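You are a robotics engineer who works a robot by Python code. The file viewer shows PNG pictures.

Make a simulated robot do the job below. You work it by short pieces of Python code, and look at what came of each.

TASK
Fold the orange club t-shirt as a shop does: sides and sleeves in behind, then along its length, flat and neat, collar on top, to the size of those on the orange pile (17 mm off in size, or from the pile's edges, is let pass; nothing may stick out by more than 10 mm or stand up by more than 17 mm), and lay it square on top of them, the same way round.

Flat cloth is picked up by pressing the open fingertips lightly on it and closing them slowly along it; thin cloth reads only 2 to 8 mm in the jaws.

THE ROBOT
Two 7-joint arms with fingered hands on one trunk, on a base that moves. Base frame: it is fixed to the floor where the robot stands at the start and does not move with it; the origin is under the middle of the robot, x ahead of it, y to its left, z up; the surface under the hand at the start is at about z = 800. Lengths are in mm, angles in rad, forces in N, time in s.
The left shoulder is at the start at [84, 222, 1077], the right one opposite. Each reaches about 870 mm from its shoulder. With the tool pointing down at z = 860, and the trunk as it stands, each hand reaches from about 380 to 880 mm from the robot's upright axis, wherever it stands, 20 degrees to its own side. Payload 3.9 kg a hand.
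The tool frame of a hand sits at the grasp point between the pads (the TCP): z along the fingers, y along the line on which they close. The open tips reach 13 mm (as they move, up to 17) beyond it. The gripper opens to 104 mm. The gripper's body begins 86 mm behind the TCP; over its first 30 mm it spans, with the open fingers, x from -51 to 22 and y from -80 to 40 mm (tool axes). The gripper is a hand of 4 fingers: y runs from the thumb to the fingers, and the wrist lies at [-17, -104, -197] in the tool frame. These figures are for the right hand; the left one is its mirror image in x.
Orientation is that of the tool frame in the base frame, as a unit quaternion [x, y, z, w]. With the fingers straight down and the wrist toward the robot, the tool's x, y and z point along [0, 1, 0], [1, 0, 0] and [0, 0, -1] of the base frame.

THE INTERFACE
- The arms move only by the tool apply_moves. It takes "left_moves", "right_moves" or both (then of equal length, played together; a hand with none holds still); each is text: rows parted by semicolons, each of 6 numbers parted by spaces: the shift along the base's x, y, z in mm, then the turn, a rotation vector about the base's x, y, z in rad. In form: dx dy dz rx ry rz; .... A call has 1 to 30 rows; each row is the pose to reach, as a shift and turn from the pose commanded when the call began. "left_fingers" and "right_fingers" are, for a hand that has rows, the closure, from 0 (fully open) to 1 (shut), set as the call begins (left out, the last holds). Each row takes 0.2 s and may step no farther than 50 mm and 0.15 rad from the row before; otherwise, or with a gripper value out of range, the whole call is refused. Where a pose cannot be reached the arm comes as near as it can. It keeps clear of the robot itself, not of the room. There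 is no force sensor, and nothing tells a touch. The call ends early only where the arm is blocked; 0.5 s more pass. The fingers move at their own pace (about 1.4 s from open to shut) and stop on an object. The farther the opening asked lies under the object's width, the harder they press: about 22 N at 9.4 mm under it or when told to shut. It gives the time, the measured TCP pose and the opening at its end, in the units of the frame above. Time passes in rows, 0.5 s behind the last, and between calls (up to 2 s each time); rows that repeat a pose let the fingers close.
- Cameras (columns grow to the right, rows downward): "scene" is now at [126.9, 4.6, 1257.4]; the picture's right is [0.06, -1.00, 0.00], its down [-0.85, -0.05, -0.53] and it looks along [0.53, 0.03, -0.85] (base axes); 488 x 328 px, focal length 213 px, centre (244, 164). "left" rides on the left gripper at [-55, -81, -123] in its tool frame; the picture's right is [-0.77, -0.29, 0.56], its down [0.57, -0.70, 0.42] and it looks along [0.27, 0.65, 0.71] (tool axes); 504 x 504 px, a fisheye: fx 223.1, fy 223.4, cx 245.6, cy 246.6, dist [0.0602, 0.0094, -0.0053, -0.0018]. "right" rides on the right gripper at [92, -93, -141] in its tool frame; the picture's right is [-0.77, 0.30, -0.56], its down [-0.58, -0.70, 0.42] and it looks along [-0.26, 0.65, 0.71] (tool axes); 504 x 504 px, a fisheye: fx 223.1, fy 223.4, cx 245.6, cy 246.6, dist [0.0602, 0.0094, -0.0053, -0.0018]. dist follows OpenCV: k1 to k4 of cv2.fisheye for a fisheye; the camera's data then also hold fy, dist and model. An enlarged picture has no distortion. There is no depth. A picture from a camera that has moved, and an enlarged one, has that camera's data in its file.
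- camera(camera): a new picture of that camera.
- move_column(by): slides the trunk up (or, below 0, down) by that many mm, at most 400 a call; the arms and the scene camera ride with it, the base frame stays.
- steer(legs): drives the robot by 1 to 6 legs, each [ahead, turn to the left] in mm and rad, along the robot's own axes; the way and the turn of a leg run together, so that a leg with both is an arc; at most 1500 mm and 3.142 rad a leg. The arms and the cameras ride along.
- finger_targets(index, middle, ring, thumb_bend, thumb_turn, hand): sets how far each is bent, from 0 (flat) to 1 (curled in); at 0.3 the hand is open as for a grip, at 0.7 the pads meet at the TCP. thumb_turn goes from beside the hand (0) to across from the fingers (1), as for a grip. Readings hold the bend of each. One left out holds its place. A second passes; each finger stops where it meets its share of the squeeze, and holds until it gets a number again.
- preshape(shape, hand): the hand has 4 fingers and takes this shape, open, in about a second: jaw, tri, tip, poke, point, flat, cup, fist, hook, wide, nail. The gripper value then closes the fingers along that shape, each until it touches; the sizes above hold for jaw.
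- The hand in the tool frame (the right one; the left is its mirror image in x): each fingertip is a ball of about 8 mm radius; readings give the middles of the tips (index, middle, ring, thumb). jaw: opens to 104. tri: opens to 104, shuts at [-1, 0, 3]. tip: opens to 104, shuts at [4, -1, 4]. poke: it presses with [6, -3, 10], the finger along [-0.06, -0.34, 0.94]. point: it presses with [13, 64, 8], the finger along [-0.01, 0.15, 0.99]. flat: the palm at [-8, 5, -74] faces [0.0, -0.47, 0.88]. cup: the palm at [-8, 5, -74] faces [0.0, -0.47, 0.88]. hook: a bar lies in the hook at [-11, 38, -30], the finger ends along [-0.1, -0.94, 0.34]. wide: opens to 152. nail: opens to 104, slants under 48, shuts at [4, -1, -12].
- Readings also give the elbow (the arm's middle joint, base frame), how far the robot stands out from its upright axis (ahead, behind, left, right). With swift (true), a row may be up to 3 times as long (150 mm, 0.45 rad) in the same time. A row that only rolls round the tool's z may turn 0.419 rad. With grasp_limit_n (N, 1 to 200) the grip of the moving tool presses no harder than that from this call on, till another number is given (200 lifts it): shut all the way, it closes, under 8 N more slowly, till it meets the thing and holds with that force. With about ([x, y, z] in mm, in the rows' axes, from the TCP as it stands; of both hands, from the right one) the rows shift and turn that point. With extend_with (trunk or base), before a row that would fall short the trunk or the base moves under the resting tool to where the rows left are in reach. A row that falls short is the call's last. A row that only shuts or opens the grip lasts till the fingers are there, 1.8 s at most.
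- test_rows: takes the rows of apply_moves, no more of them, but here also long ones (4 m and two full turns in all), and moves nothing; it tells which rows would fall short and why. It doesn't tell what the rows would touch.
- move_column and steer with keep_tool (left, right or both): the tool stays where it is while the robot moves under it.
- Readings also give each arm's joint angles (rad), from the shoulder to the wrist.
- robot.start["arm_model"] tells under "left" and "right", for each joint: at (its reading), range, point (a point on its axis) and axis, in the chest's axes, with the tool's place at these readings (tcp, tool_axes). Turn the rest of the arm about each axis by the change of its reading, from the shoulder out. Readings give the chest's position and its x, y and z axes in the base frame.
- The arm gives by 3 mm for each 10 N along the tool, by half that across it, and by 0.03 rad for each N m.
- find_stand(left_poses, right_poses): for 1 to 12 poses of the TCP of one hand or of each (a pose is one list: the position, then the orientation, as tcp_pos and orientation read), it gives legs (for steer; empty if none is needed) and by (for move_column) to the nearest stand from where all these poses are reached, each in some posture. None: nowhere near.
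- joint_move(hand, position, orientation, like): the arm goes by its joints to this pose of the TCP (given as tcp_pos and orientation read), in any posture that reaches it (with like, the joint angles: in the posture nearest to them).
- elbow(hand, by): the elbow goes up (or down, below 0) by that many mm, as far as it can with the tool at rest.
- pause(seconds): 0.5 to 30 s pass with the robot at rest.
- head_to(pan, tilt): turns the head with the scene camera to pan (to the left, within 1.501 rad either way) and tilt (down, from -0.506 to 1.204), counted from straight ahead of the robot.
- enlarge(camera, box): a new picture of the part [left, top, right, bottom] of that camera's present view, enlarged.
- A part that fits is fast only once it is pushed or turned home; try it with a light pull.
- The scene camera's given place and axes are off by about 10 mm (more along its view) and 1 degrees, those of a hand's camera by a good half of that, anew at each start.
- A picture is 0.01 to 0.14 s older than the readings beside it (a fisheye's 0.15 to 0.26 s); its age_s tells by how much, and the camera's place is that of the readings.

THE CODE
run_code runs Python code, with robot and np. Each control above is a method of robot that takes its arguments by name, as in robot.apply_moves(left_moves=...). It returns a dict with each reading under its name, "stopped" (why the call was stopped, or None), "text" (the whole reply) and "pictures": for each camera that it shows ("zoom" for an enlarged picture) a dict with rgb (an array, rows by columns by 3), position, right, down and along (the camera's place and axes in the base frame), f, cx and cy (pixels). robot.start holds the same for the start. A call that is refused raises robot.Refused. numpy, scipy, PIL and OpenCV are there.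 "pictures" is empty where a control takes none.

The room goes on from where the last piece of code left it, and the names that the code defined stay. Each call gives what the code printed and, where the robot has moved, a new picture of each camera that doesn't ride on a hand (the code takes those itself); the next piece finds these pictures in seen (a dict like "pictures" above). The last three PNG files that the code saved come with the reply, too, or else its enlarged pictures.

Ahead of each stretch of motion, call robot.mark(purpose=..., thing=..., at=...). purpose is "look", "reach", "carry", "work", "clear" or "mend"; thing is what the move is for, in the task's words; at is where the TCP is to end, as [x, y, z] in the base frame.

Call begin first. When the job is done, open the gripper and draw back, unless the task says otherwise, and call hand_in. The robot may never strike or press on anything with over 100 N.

Request:
begin()

```text
The code runs in /workdir/runs/start0.
time: 0.0
left_tcp_pos: [555.1, 253.2, 1032.7]
left_orientation: [0.706, 0.708, 0.004, 0.001]
left_grip_width: 103.8
left_shape: jaw
left_bend: [0.3, 0.3, 0.3, 0.3, 0.98]
left_fingertips: [[-11.7, 59.2, 3.9], [11.6, 60.3, 4.5], [35.0, 59.3, 0.4], [0.3, -60.1, 1.7]]
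left_joint angles: [0.728, 0.742, -0.07, 2.128, 0.763, -2.004, 0.627]
left_elbow: [279.8, 390.1, 944.9]
right_tcp_pos: [571.4, -226.8, 1058.8]
right_orientation: [0.71, 0.705, -0.002, 0.001]
right_grip_width: 103.5
right_shape: jaw
right_bend: [0.3, 0.3, 0.3, 0.3, 0.98]
right_fingertips: [[13.0, 59.8, 3.5], [-10.3, 59.4, 4.4], [-35.4, 58.0, 0.4], [-0.1, -60.6, 0.8]]
right_joint angles: [1.115, 1.374, -0.628, 2.103, 1.293, -1.531, 0.958]
right_elbow: [237.1, -467.8, 1112.0]
trunk travel left (down, up): [-525.0, 415.0]
robot x, y, heading: [0.5, -1.1, -0.0]
stands out: [650.0, 240.0, 470.0, 540.0]
chest position: [0.2, 0.1, 1072.3]
chest axes: [[1.0, 0.0, -0.0002], [0.0, 1.0, 0.0], [0.0002, 0.0, 1.0]]
head pan, tilt: [0.059, 1.014]
at 0 s; pictures: scene
```

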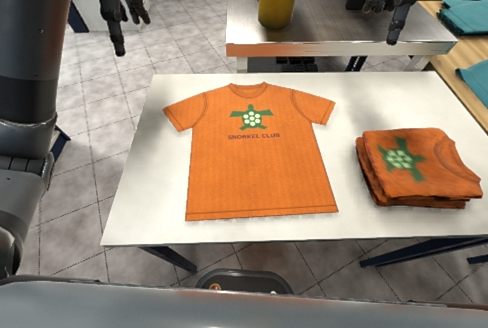

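```python
import numpy as np, json
from PIL import Image
print(robot.start.keys())
p=robot.start['pictures']['scene']
print({k:v for k,v in p.items() if k!='rgb'})
print(robot.start['arm_model'])
Image.fromarray(p['rgb']).resize((1464,984),Image.LANCZOS).save('s0.png')
z1=robot.enlarge(camera='scene',box=[150,70,350,230])
z2=robot.enlarge(camera='scene',box=[345,110,488,225])
for i,z in enumerate([z1,z2]):
    q=z['pictures']['zoom']
    print({k:v for k,v in q.items() if k!='rgb'}, q['rgb'].shape)
    Image.fromarray(q['rgb']).save(f'z{i}.png')
```

```text
dict_keys(['stopped', 'text', 'time', 'left_tcp_pos', 'left_orientation', 'left_grip_width', 'left_shape', 'left_bend', 'left_fingertips', 'left_joint angles', 'left_elbow', 'right_tcp_pos', 'right_orientation', 'right_grip_width', 'right_shape', 'right_bend', 'right_fingertips', 'right_joint angles', 'right_elbow', 'trunk travel left (down, up)', 'robot x, y, heading', 'stands out', 'chest position', 'chest axes', 'head pan, tilt', 'pictures', 'arm_model'])
{'position': array([ 126.9,    4.6, 1257.4]), 'right': array([ 0.0587, -0.9983,  0.    ]), 'down': array([-0.8473, -0.0498, -0.5288]), 'along': array([ 0.5279,  0.031 , -0.8487]), 'f': 212.8, 'cx': 244.0, 'cy': 164.0, 'age_s': 0.02}
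{'left': {'at': [0.72815, 0.74159, -0.07051, 2.12773, 0.76201, -2.00329, 0.6264], 'range': [[-1.15192, 2.96706], [-0.40143, 2.56563], [-2.56563, 2.56563], [0.03491, 2.51327], [-2.86234, 2.86234], [-2.00713, 2.00713], [-3.00197, 3.00197]], 'point': [[69.8, 153.6, 0.1], [83.5, 221.5, 5.1], [135.7, 274.2, -39.9], [280.3, 389.8, -127.1], [343.6, 343.0, -46.0], [448.9, 269.2, 156.4], [482.3, 269.4, 112.7]], 'axis': [[0.0001, -0.9553, -0.2955], [0.7463, -0.1967, 0.6359], [-0.6017, -0.6078, 0.5182], [0.2313, -0.7536, -0.6153], [-0.3309, 0.5338, -0.7782], [-0.4643, -0.81, -0.3582], [-0.6072, -0.0033, 0.7946]], 'slides': [False, False, False, False, False, False, False], 'tcp': [554.7, 253.1, -39.5], 'tool_axes': [[-0.0019, 1.0, 0.0028], [1.0, 0.0019, 0.0067], [0.0067, 0.0028, -1.0]]}, 'right': {'at': [1.11614, 1.3727, -0.62814, 2.10242, 1.29277, -1.531, 0.95906], 'range': [[-1.15192, 2.96706], [-0.40143, 2.56563], [-2.56563, 2.56563], [0.03491, 2.51327], [-2.86234, 2.86234], [-2.00713, 2.00713], [-3.00197, 3.00197]], 'point': [[69.8, -153.5, 0.1], [88.3, -219.6, 11.1], [125.5, -297.8, 16.2], [236.8, -467.9, 40.0], [313.4, -395.8, 81.3], [466.7, -242.3, 183.6], [499.7, -242.7, 139.7]], 'axis': [[-0.0001, -0.9553, 0.2955], [-0.439, -0.2655, -0.8583], [0.4292, -0.9013, 0.0593], [-0.3806, -0.121, 0.9168], [0.4885, 0.8155, 0.3104], [0.6505, -0.5775, 0.4933], [0.6005, -0.0065, -0.7996]], 'slides': [False, False, False, False, False, False, False], 'tcp': [570.9, -226.8, -13.1], 'tool_axes': [[0.007, 1.0, -0.0029], [1.0, -0.007, -0.0016], [-0.0016, -0.0028, -1.0]]}}
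{'position': array([ 126.9,    4.6, 1257.4]), 'right': array([ 0.0587, -0.9983,  0.    ]), 'down': array([-0.8473, -0.0498, -0.5288]), 'along': array([ 0.5279,  0.031 , -0.8487]), 'f': 436.2, 'cx': 231.7, 'cy': 192.7, 'age_s': 0.02} (328, 488, 3)
{'position': array([ 126.9,    4.6, 1257.4]), 'right': array([ 0.0587, -0.9983,  0.    ]), 'down': array([-0.8473, -0.0498, -0.5288]), 'along': array([ 0.5279,  0.031 , -0.8487]), 'f': 606.9, 'cx': -207.9, 'cy': 154.0, 'age_s': 0.02} (328, 488, 3)
at 0 s; pictures: s0.png, z0.png, z1.png
```

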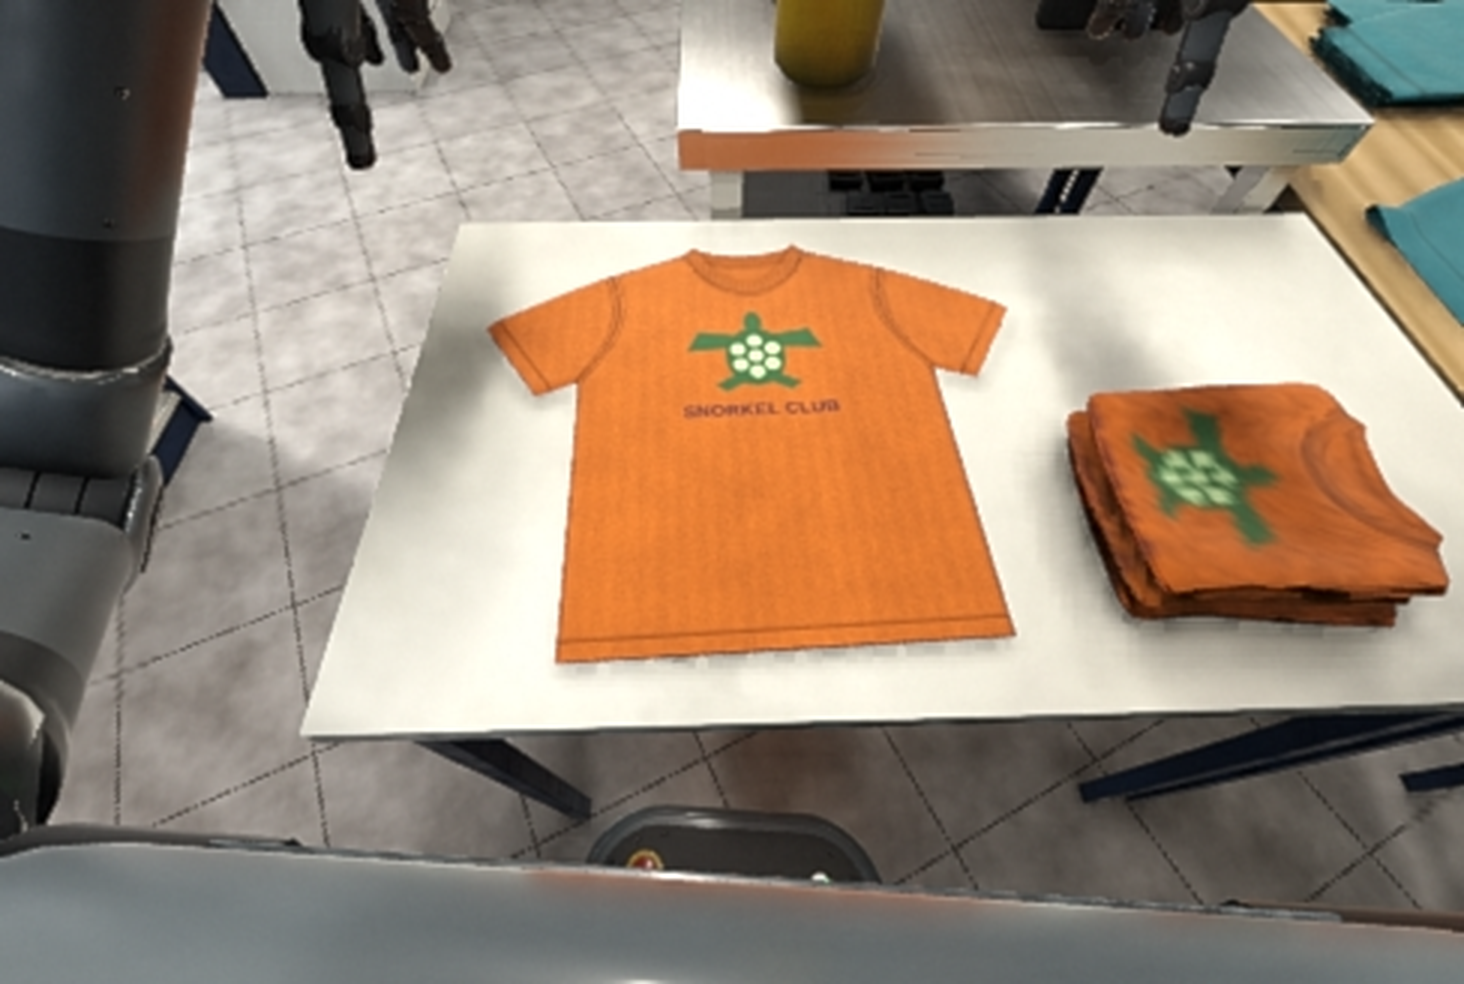

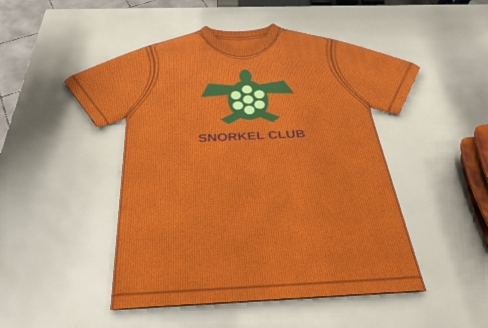

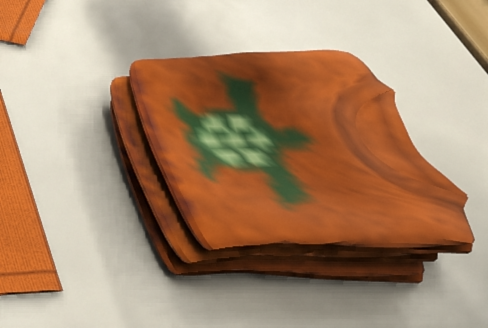

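```python
import cv2
from scipy.spatial.transform import Rotation as Rot
def unproj(p,u,v,z=None):
    if 'dist' in p:
        K=np.array([[p['f'],0,p['cx']],[0,p['fy'],p['cy']],[0,0,1]])
        xy=cv2.fisheye.undistortPoints(np.array([[[u,v]]],float),K,np.array(p['dist'],float))[0,0]
    else:
        xy=[(u-p['cx'])/p['f'],(v-p['cy'])/p['f']]
    d=p['right']*xy[0]+p['down']*xy[1]+p['along']
    if z is None: return d/np.linalg.norm(d)
    return p['position']+d*(z-p['position'][2])/d[2]
def proj(p,P):
    P=np.asarray(P,float); D=P-p['position']
    x=D@p['right'];y=D@p['down'];zz=D@p['along']
    if 'dist' in p:
        r=np.hypot(x,y); th=np.arctan2(r,zz); k=p['dist']
        td=th*(1+k[0]*th**2+k[1]*th**4+k[2]*th**6+k[3]*th**8)
        s=td/np.maximum(r,1e-9)
        return np.stack([p['cx']+p['f']*x*s,p['cy']+p['fy']*y*s],-1)
    zz=np.where(zz>1,zz,np.nan)
    return np.stack([p['cx']+p['f']*x/zz,p['cy']+p['f']*y/zz],-1)
def ortho(p,z,xr=(200,800),yr=(-650,400),s=1.4,grid=50,fn=None):
    xs=np.arange(xr[1],xr[0],-1/s); ys=np.arange(yr[1],yr[0],-1/s)
    X,Y=np.meshgrid(xs,ys,indexing='ij')
    uv=np.nan_to_num(proj(p,np.stack([X,Y,np.full_like(X,z)],-1)),nan=-10).astype(np.float32)
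    im=cv2.remap(np.ascontiguousarray(p['rgb']),uv[...,0],uv[...,1],cv2.INTER_CUBIC)
    if grid:
        ov=im.copy()
        for x in range(int(np.ceil(xr[0]/grid))*grid,int(xr[1])+1,grid):
            r=int(round((xr[1]-x)*s)); cv2.line(ov,(0,r),(im.shape[1],r),(0,0,255),1); cv2.putText(im,str(x),(2,r-2),0,0.45,(0,0,255),1);cv2.putText(ov,str(x),(2,r-2),0,0.45,(0,0,255),1)
        for y in range(int(np.ceil(yr[0]/grid))*grid,int(yr[1])+1,grid):
            c=int(round((yr[1]-y)*s)); cv2.line(ov,(c,0),(c,im.shape[0]),(0,0,255),1); cv2.putText(im,str(y),(c+2,12),0,0.45,(0,0,255),1);cv2.putText(ov,str(y),(c+2,12),0,0.45,(0,0,255),1)
        im=cv2.addWeighted(im,0.7,ov,0.3,0)
    if fn: Image.fromarray(im).save(fn)
    return im
def cam(c):
    return robot.camera(camera=c)['pictures'][c]
def zoom(c,box):
    return robot.enlarge(camera=c,box=box)['pictures']['zoom']
def save(p,fn,k=2):
    a=p['rgb']; Image.fromarray(a).resize((int(a.shape[1]*k),int(a.shape[0]*k)),Image.LANCZOS).save(fn)
S0=p
L0=cam('left');R0=cam('right')
print({k:v for k,v in L0.items() if k!='rgb'});print({k:v for k,v in R0.items() if k!='rgb'})
save(L0,'l.png');save(R0,'r.png')
ortho(S0,800,fn='o.png');
```

```text
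{'position': array([ 474.3,  197.1, 1155.4]), 'right': array([-0.2885, -0.772 , -0.5664]), 'down': array([-0.7005,  0.5735, -0.4247]), 'along': array([ 0.6527,  0.2743, -0.7062]), 'f': 223.1, 'cx': 245.6, 'cy': 246.6, 'fy': 223.4, 'dist': array([ 0.0602,  0.0094, -0.0053, -0.0018]), 'model': 'fisheye', 'age_s': 0.189}
{'position': array([ 478.5, -135.2, 1199.6]), 'right': array([ 0.2942, -0.7725,  0.5628]), 'down': array([-0.7028, -0.5739, -0.4204]), 'along': array([ 0.6477, -0.2718, -0.7118]), 'f': 223.1, 'cx': 245.6, 'cy': 246.6, 'fy': 223.4, 'dist': array([ 0.0602,  0.0094, -0.0053, -0.0018]), 'model': 'fisheye', 'age_s': 0.201}
at 0 s; pictures: l.png, r.png, o.png
```

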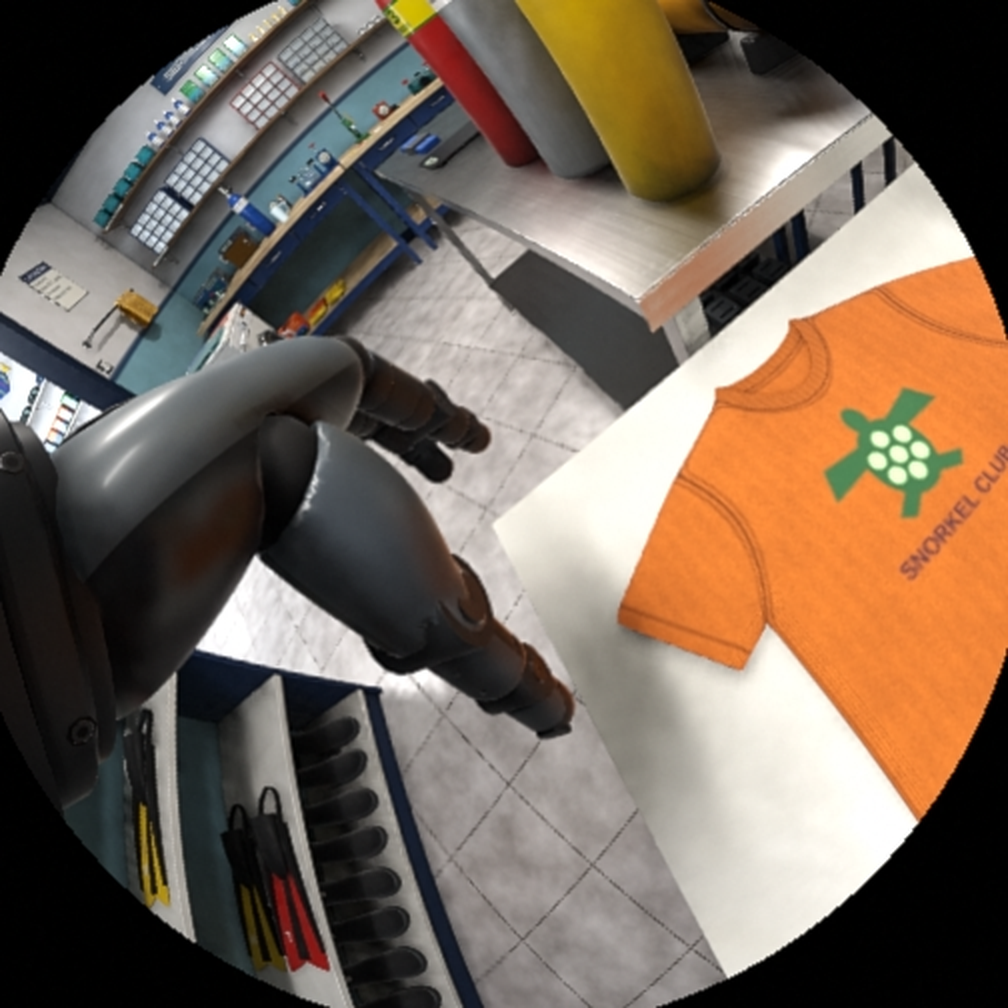

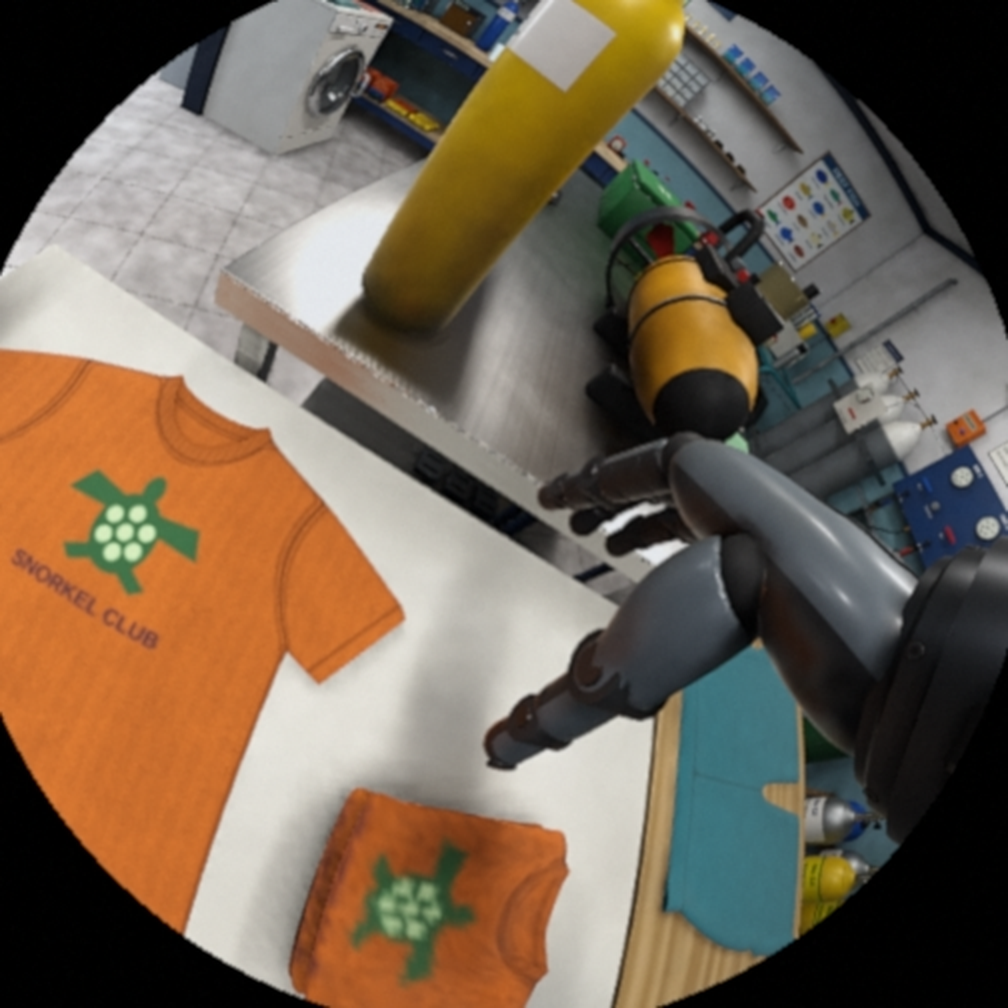

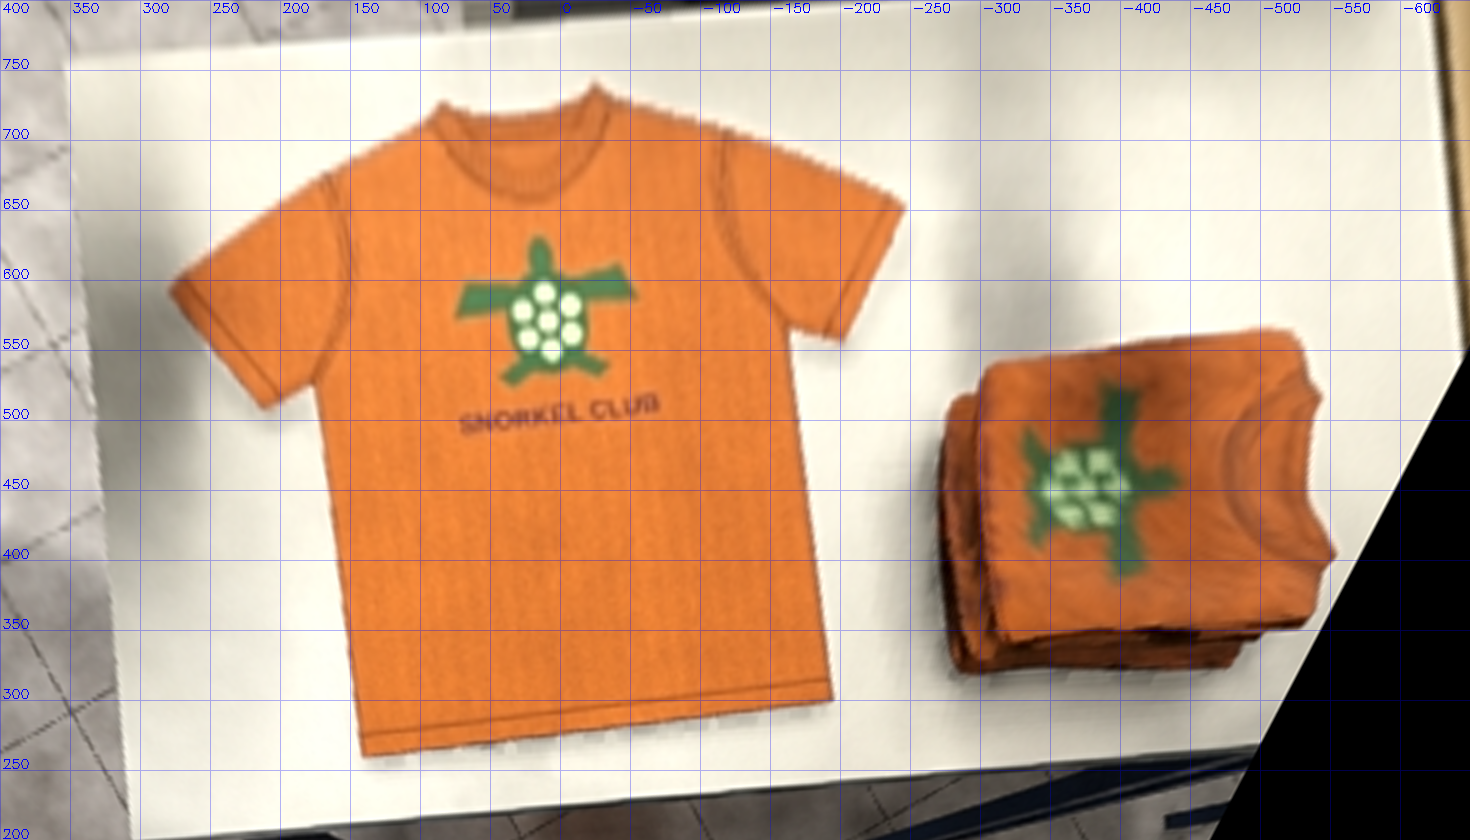

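```python
zs=zoom('scene',[350,120,488,215]); save(zs,'a.png',3)
zr=zoom('right',[130,370,300,504]); save(zr,'b.png',2.4)
print({k:v for k,v in zr.items() if k!='rgb'}, zr['rgb'].shape)
zs2=zoom('scene',[395,160,488,222]); save(zs2,'c.png',3)
```

```text
{'position': array([ 478.5, -135.2, 1199.6]), 'right': array([ 0.2942, -0.7725,  0.5628]), 'down': array([-0.7028, -0.5739, -0.4204]), 'along': array([ 0.6477, -0.2718, -0.7118]), 'f': 197.7, 'cx': 423.9, 'cy': 79.8, 'age_s': 0.201} (504, 504, 3)
at 0 s; pictures: a.png, b.png, c.png
```

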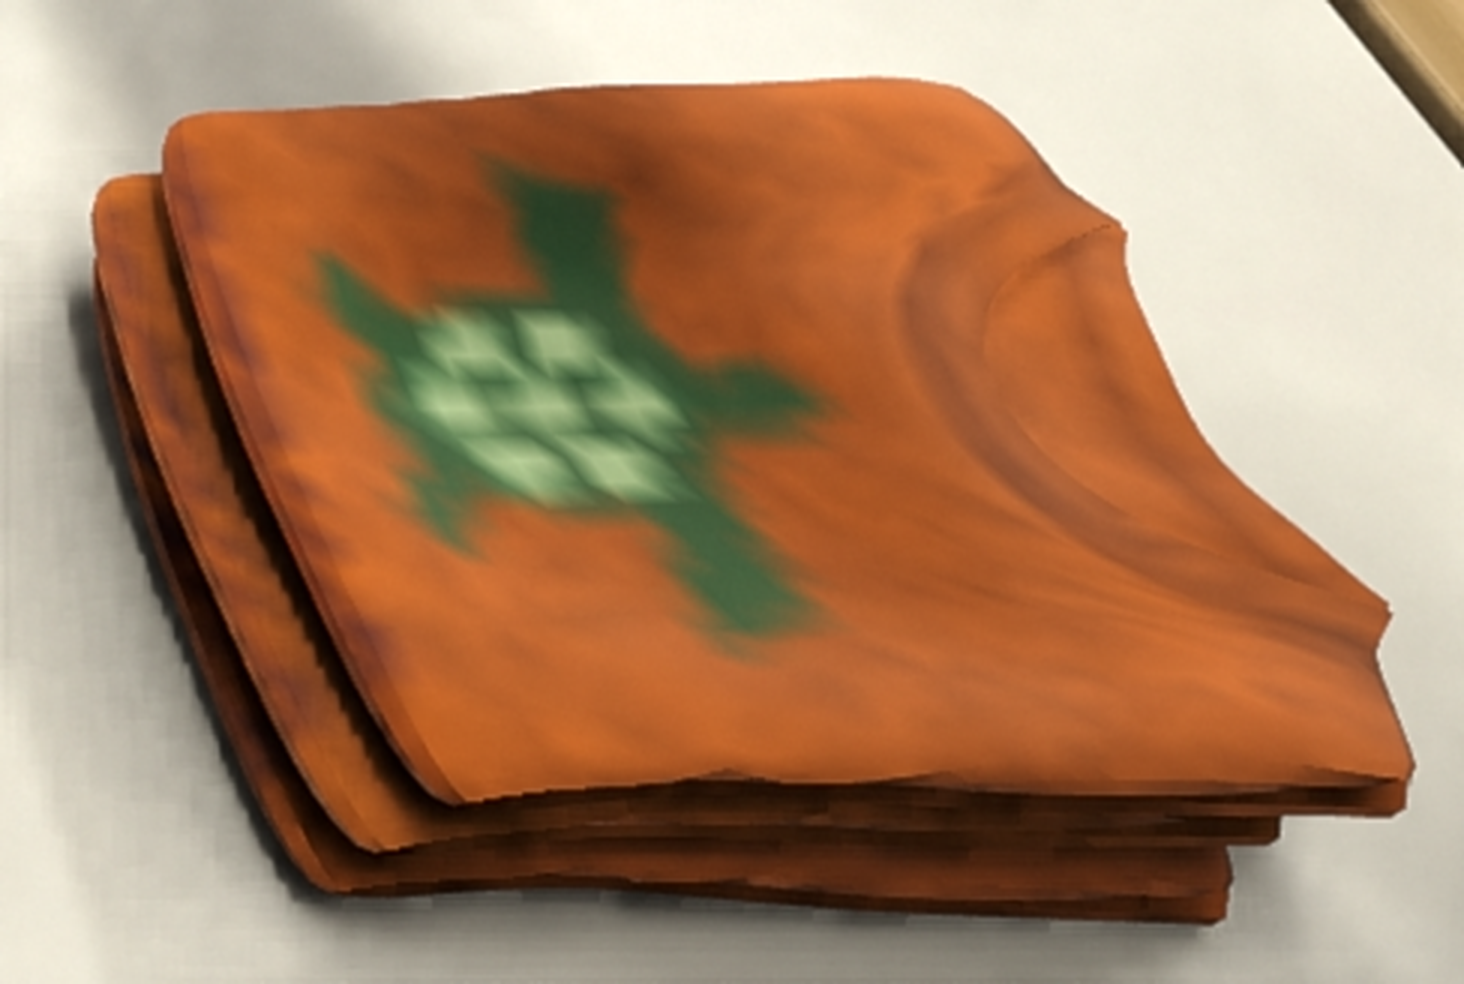

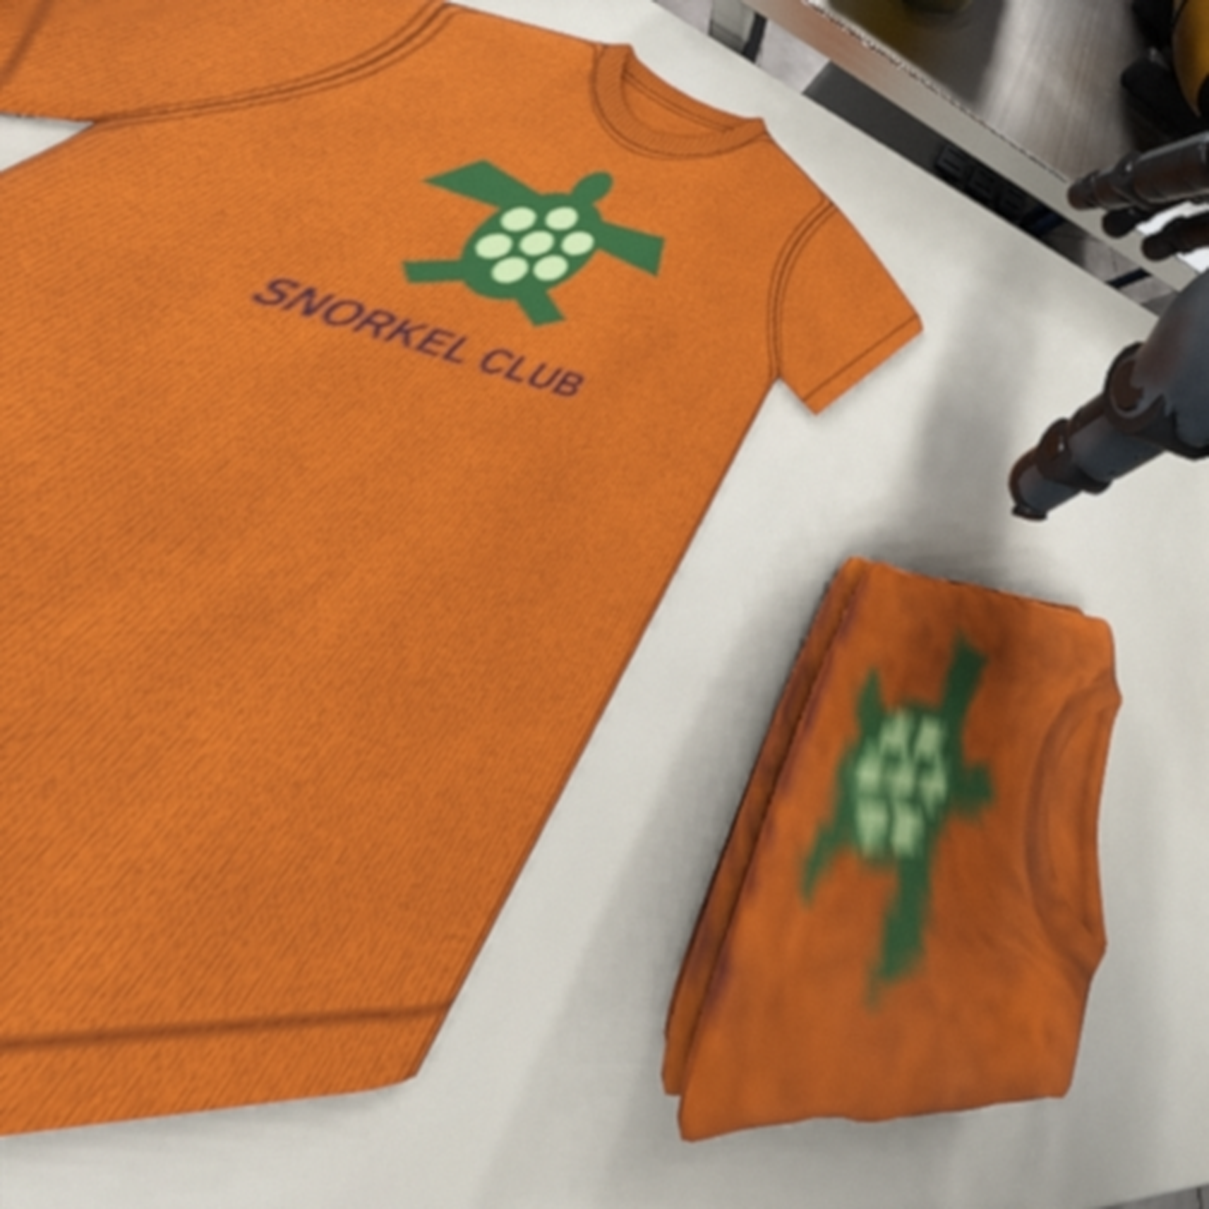

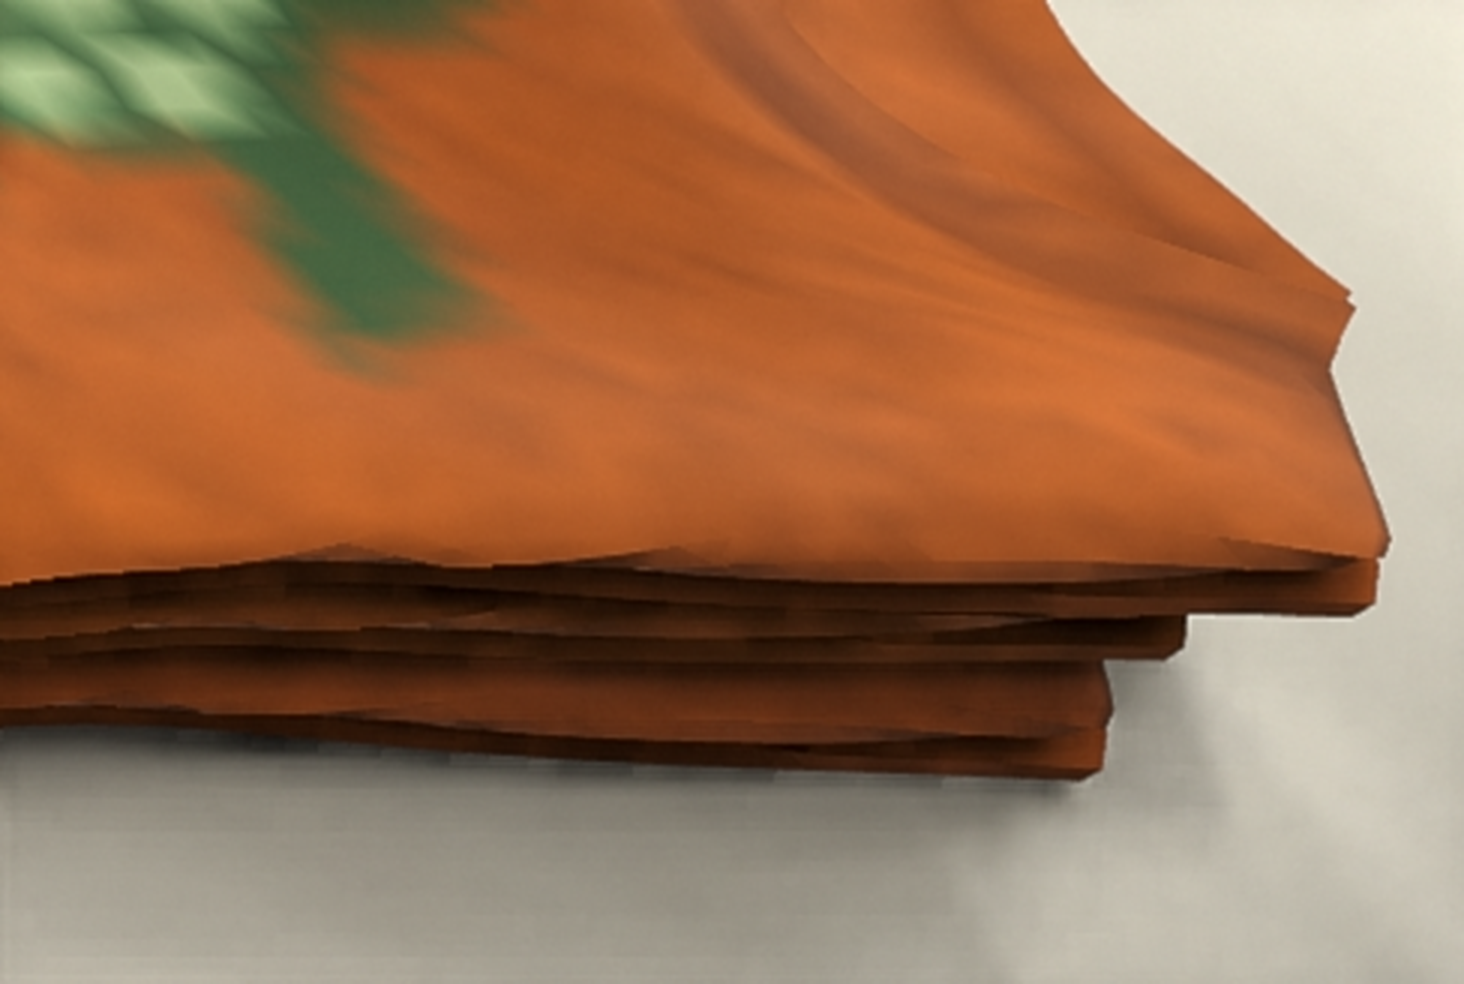

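```python
def mosaic(c,boxes):
    return [zoom(c,b) for b in boxes]
def ortho_m(ps,z,xr,yr,s=2,grid=50,fn=None,corr=None):
    xs=np.arange(xr[1],xr[0],-1/s); ys=np.arange(yr[1],yr[0],-1/s)
    X,Y=np.meshgrid(xs,ys,indexing='ij'); P=np.stack([X,Y,np.full_like(X,z)],-1)
    out=np.zeros(X.shape+(3,),np.uint8)
    for p in ps:
        if corr: p=corr(p)
        uv=np.nan_to_num(proj(p,P),nan=-10).astype(np.float32)
        h,w=p['rgb'].shape[:2]
        m=(uv[...,0]>1)&(uv[...,0]<w-2)&(uv[...,1]>1)&(uv[...,1]<h-2)
        im=cv2.remap(np.ascontiguousarray(p['rgb']),uv[...,0],uv[...,1],cv2.INTER_CUBIC)
        out[m]=im[m]
    im=out
    if grid:
        im=out.copy(); ov=im.copy()
        for x in range(int(np.ceil(xr[0]/grid))*grid,int(xr[1])+1,grid):
            r=int(round((xr[1]-x)*s)); cv2.line(ov,(0,r),(im.shape[1],r),(0,0,255),1); cv2.putText(im,str(x),(2,r-2),0,0.45,(0,0,255),1);cv2.putText(ov,str(x),(2,r-2),0,0.45,(0,0,255),1)
        for y in range(int(np.ceil(yr[0]/grid))*grid,int(yr[1])+1,grid):
            c=int(round((yr[1]-y)*s)); cv2.line(ov,(c,0),(c,im.shape[0]),(0,0,255),1); cv2.putText(im,str(y),(c+2,12),0,0.45,(0,0,255),1);cv2.putText(ov,str(y),(c+2,12),0,0.45,(0,0,255),1)
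        im=cv2.addWeighted(im,0.7,ov,0.3,0)
    if fn: Image.fromarray(im).save(fn)
    return out
SM0=[S0]+mosaic('scene',[[x,y,x+122,y+82] for x in (90,200,300,366) for y in (60,120,175)])
LM0=[L0]+mosaic('left',[[300,130,420,250],[300,240,420,360],[384,120,504,240],[384,220,504,340],[360,320,480,440],[220,200,340,320]])
RM0=[R0]+mosaic('right',[[0,110,120,230],[0,220,120,340],[100,170,220,290],[100,270,220,390],[20,330,140,450],[130,380,230,480],[200,384,320,504]])
XR=(200,820);YR=(-650,380)
oS=ortho_m(SM0,800,XR,YR,1.5,fn='a.png');oL=ortho_m(LM0,800,XR,YR,1.5,fn='b.png');oR=ortho_m(RM0+[zr] if False else [zr]+RM0[1:],800,XR,YR,1.5,fn='c.png')
```

```text
at 0 s; pictures: a.png, b.png, c.png
```

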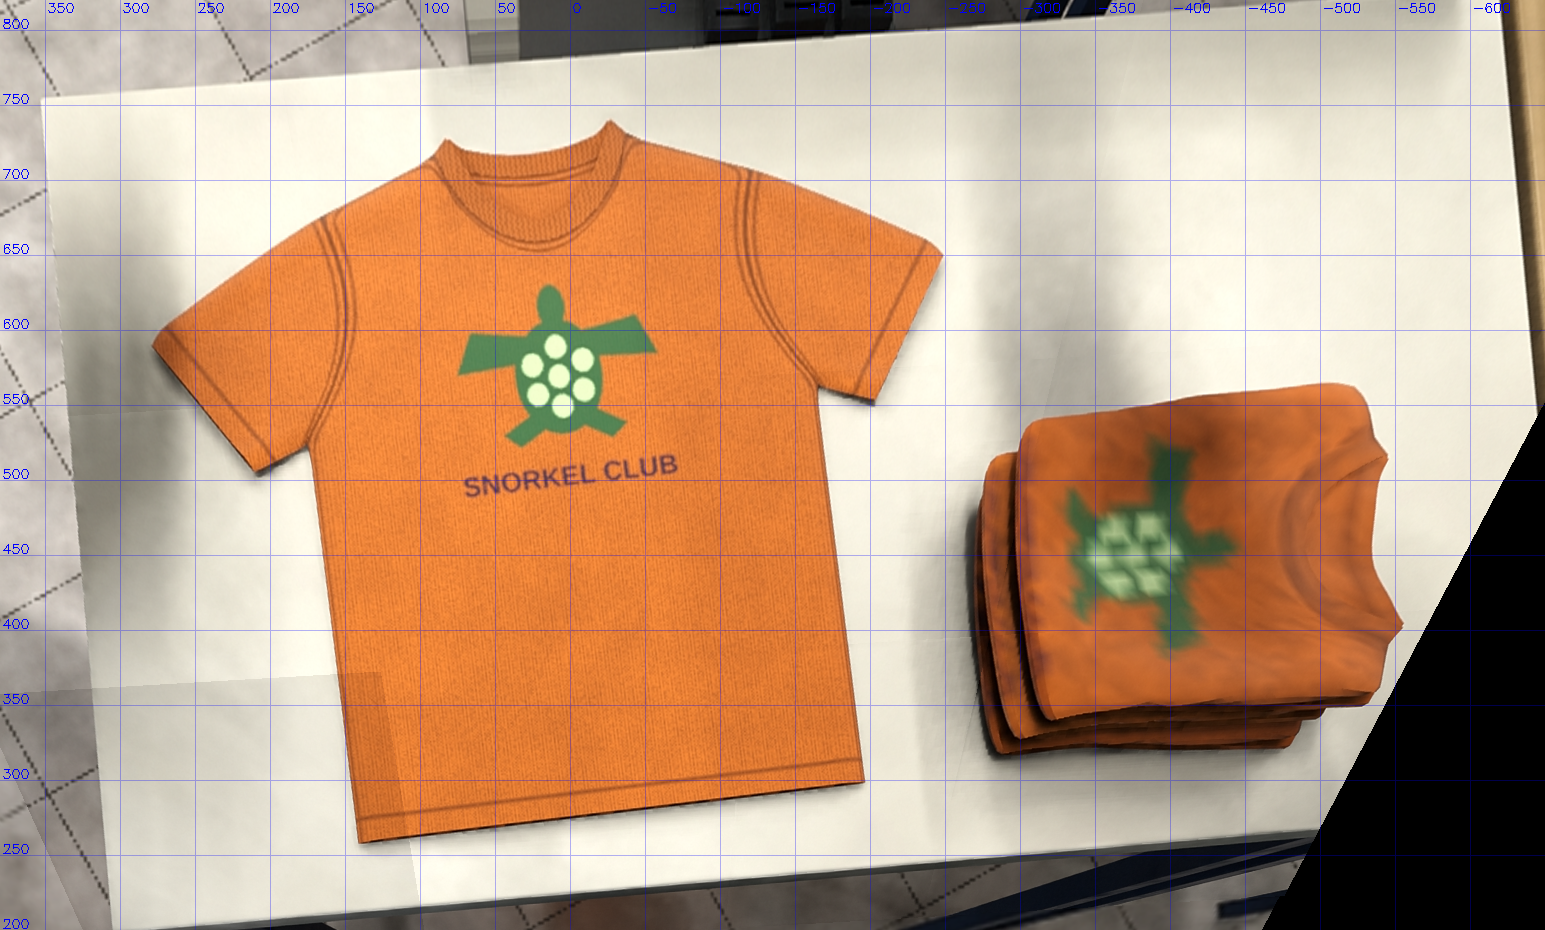

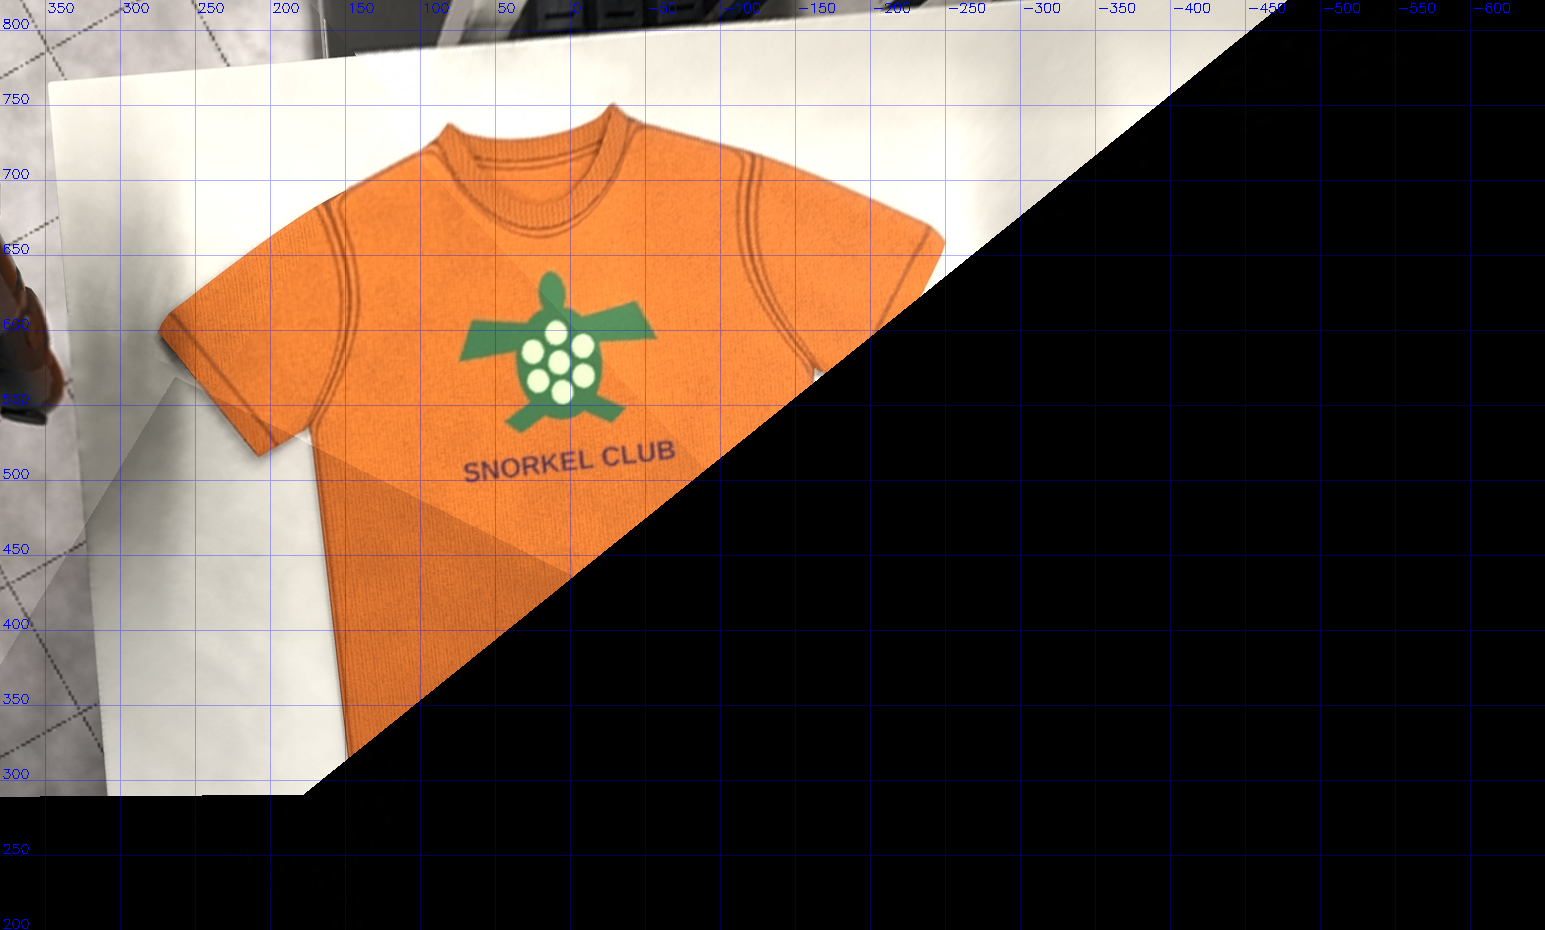

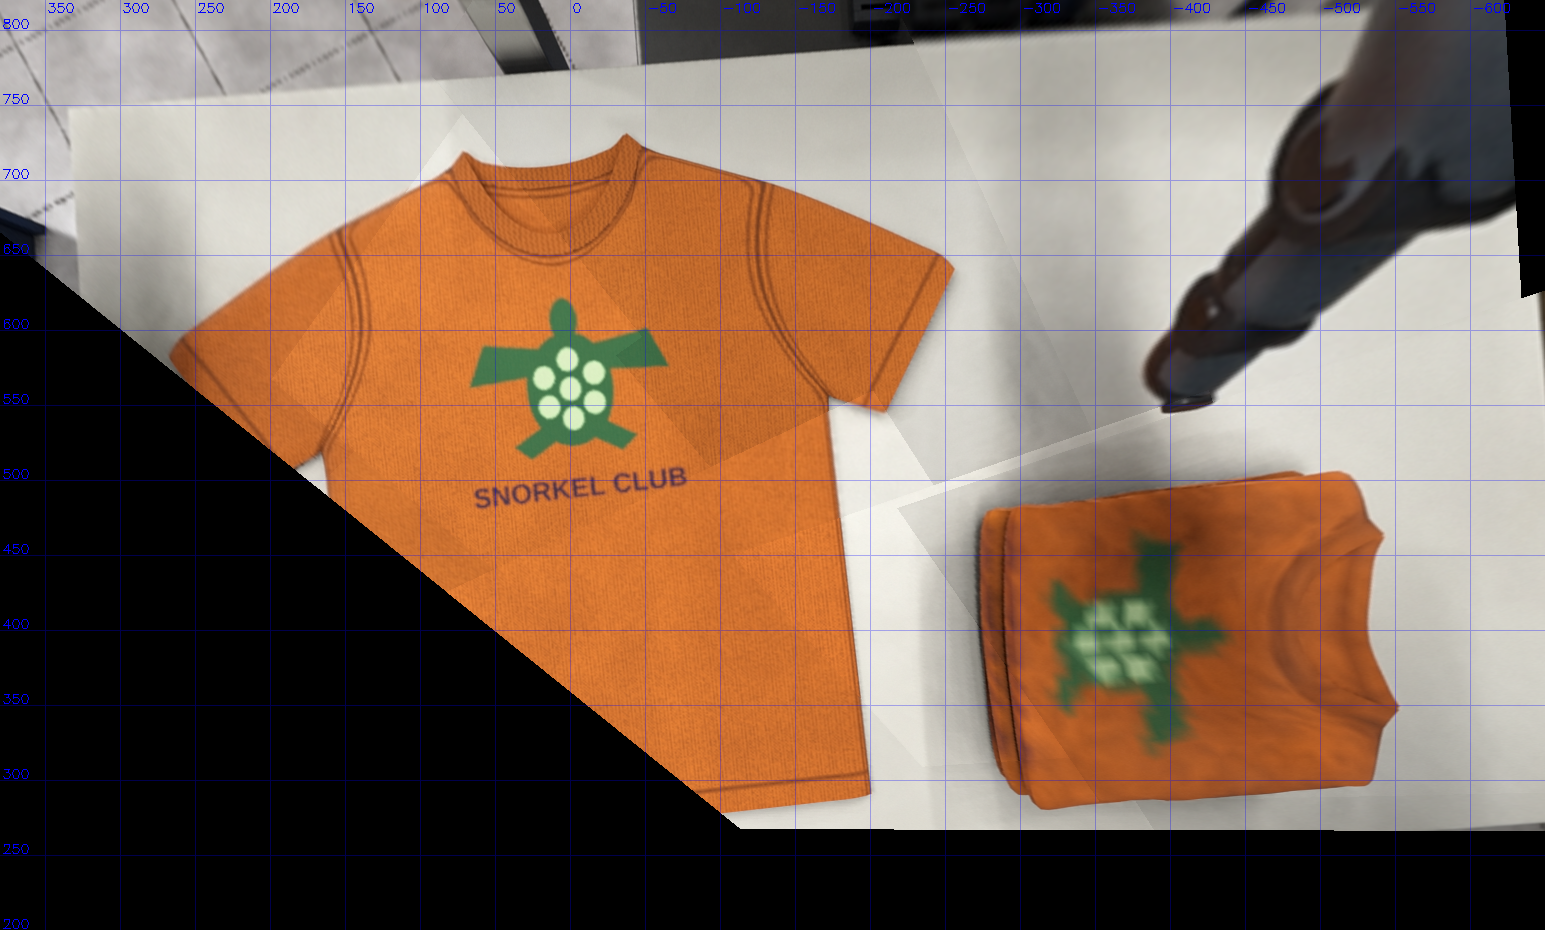

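```python
from scipy.optimize import least_squares
def o2w(u,v,xr=XR,yr=YR,s=1.5,z=800): return np.array([xr[1]-v/s,yr[1]-u/s,z])
obs={'S':dict(cL=(446,139),cR=(611,120),sL=(152,346),sLl=(258,474),aL=(310,447),sR=(943,255),sRl=(874,403),aR=(818,386),hL=(359,843),hR=(864,782),dot=(559,376),tc=(41,99),fL=(458,375),fR=(657,351),pcf=(1388,458),pcn=(1403,625),pdot=(1133,556)),
'L':dict(cL=(450,123),cR=(613,103),sL=(158,331),sLl=(260,457),aL=(310,429),sR=(945,242),dot=(559,362),tc=(49,83),fL=(459,361),fR=(657,338)),
'R':dict(cL=(464,152),cR=(627,134),sL=(169,356),aL=(322,454),sR=(954,268),sRl=(885,412),aR=(829,397),hR=(871,794),dot=(570,389),tc=(69,109),fL=(470,387),fR=(668,365),pcf=(1384,535),pcn=(1399,708),pdot=(1121,641))}
cams={'S':S0,'L':L0,'R':R0}
def axes(p): return np.stack([p['right'],p['down'],p['along']],1)
rays={c:{k:(lambda d:axes(cams[c]).T@(d/np.linalg.norm(d)))(o2w(*uv)-cams[c]['position']) for k,uv in o.items()} for c,o in obs.items()}
names=list(obs['S'])
def corrected(p,c6):
    A=axes(p); q=dict(p); q['position']=p['position']+A@c6[:3]; B=A@Rot.from_rotvec(c6[3:]).as_matrix()
    q['right'],q['down'],q['along']=B.T; return q
def res(x):
    r=[];C=x[:18].reshape(3,6);z0=x[18];P=x[19:].reshape(-1,3)
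    for i,c in enumerate('SLR'):
        q=corrected(cams[c],C[i]);A=axes(q)
        for k,d in rays[c].items():
            v=P[names.index(k)]-q['position']; dd=A@d
            r+=list((v-dd*(v@dd))/0.8)
        sp=np.array([5,5,10]) if c=='S' else np.array([4,4,6]); sr=0.011 if c=='S' else 0.008
        r+=list(C[i,:3]/sp)+list(C[i,3:]/sr)
    for j,k in enumerate(names):
        if k[0]!='p': r.append((P[j,2]-(z0+(0 if k=='tc' else 4)))/1.0)
    r.append((z0-800)/10)
    return np.array(r)
x0=np.concatenate([np.zeros(18),[800],np.concatenate([o2w(*obs['S'][k]) for k in names])])
sol=least_squares(res,x0); C=sol.x[:18].reshape(3,6); print(np.round(C,4),sol.x[18],sol.cost)
PT={k:sol.x[19+3*j:22+3*j] for j,k in enumerate(names)}
for k in PT: print(k,PT[k].round(1))
CC={'scene':C[0].copy(),'left':C[1].copy(),'right':C[2].copy()}
# fingertips overlay check
st=robot.start
def tips(st,h):
    R=Rot.from_quat(st[h+'_orientation']).as_matrix(); return np.array(st[h+'_tcp_pos'])+np.array(st[h+'_fingertips'])@R.T
def overlay(p,pts,k=3,col=(0,255,0),im=None,rad=8):
    if im is None: im=np.array(Image.fromarray(p['rgb']).resize((int(p['rgb'].shape[1]*k),int(p['rgb'].shape[0]*k)),Image.LANCZOS))
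    for P in pts:
        uv=proj(p,P)
        if np.isfinite(uv).all():
            d=np.linalg.norm(P-p['position']); cv2.circle(im,(int((uv[0]+.5)*k),int((uv[1]+.5)*k)),max(2,int(rad*p['f']/d*k)),col,1)
    return im
ims=[]
for h,box in (('left',[80,0,180,67]),('right',[345,0,445,67])):
    z=zoom('scene',box); im=overlay(z,tips(st,h),1.5,(255,0,0)); im=overlay(corrected(z,CC['scene']),tips(st,h),1.5,(0,255,0),im); ims.append(im)
Image.fromarray(np.hstack(ims)).save('a.png')
ims=[]
for h,box in (('left',[170,180,370,380]),('right',[200,210,400,410])):
    z=zoom(h,box); im=overlay(z,tips(st,h),1.5,(255,0,0)); im=overlay(corrected(z,CC[h]),tips(st,h),1.5,(0,255,0),im); ims.append(im)
Image.fromarray(np.hstack(ims)).save('b.png')
```

```text
[[-1.9831e+00  2.9970e-01  1.6451e+00  6.0000e-04  1.0800e-02  4.3000e-03]
 [ 3.5123e+00  1.1497e+00 -6.7282e+00 -5.5000e-03  1.1000e-03  2.9000e-03]
 [ 9.6600e-01 -4.4390e+00  1.6139e+00  9.6000e-03  7.8000e-03  1.6000e-03]] 792.4487122561941 9.891687607581316
cL [732.6  76.  796.2]
cR [745.9 -34.5 795.8]
sL [593.  273.2 796.7]
sLl [507.7 203.9 796.4]
aL [526.7 169.7 796. ]
sR [ 653.1 -257.1  796.7]
sRl [ 555.4 -210.2  795.9]
aR [ 565.9 -172.3  796.3]
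hL [260.5 138.7 796.4]
hR [ 299.  -200.5  796.5]
dot [571.5   2.3 797. ]
tc [763.8 348.5 792.4]
fL [572.5  69.7 797. ]
fR [587.8 -63.6 797. ]
pcf [ 474.2 -497.2  845.6]
pcn [ 372.4 -503.4  847.1]
pdot [ 412.3 -337.8  850.4]
at 0 s; pictures: a.png, b.png
```

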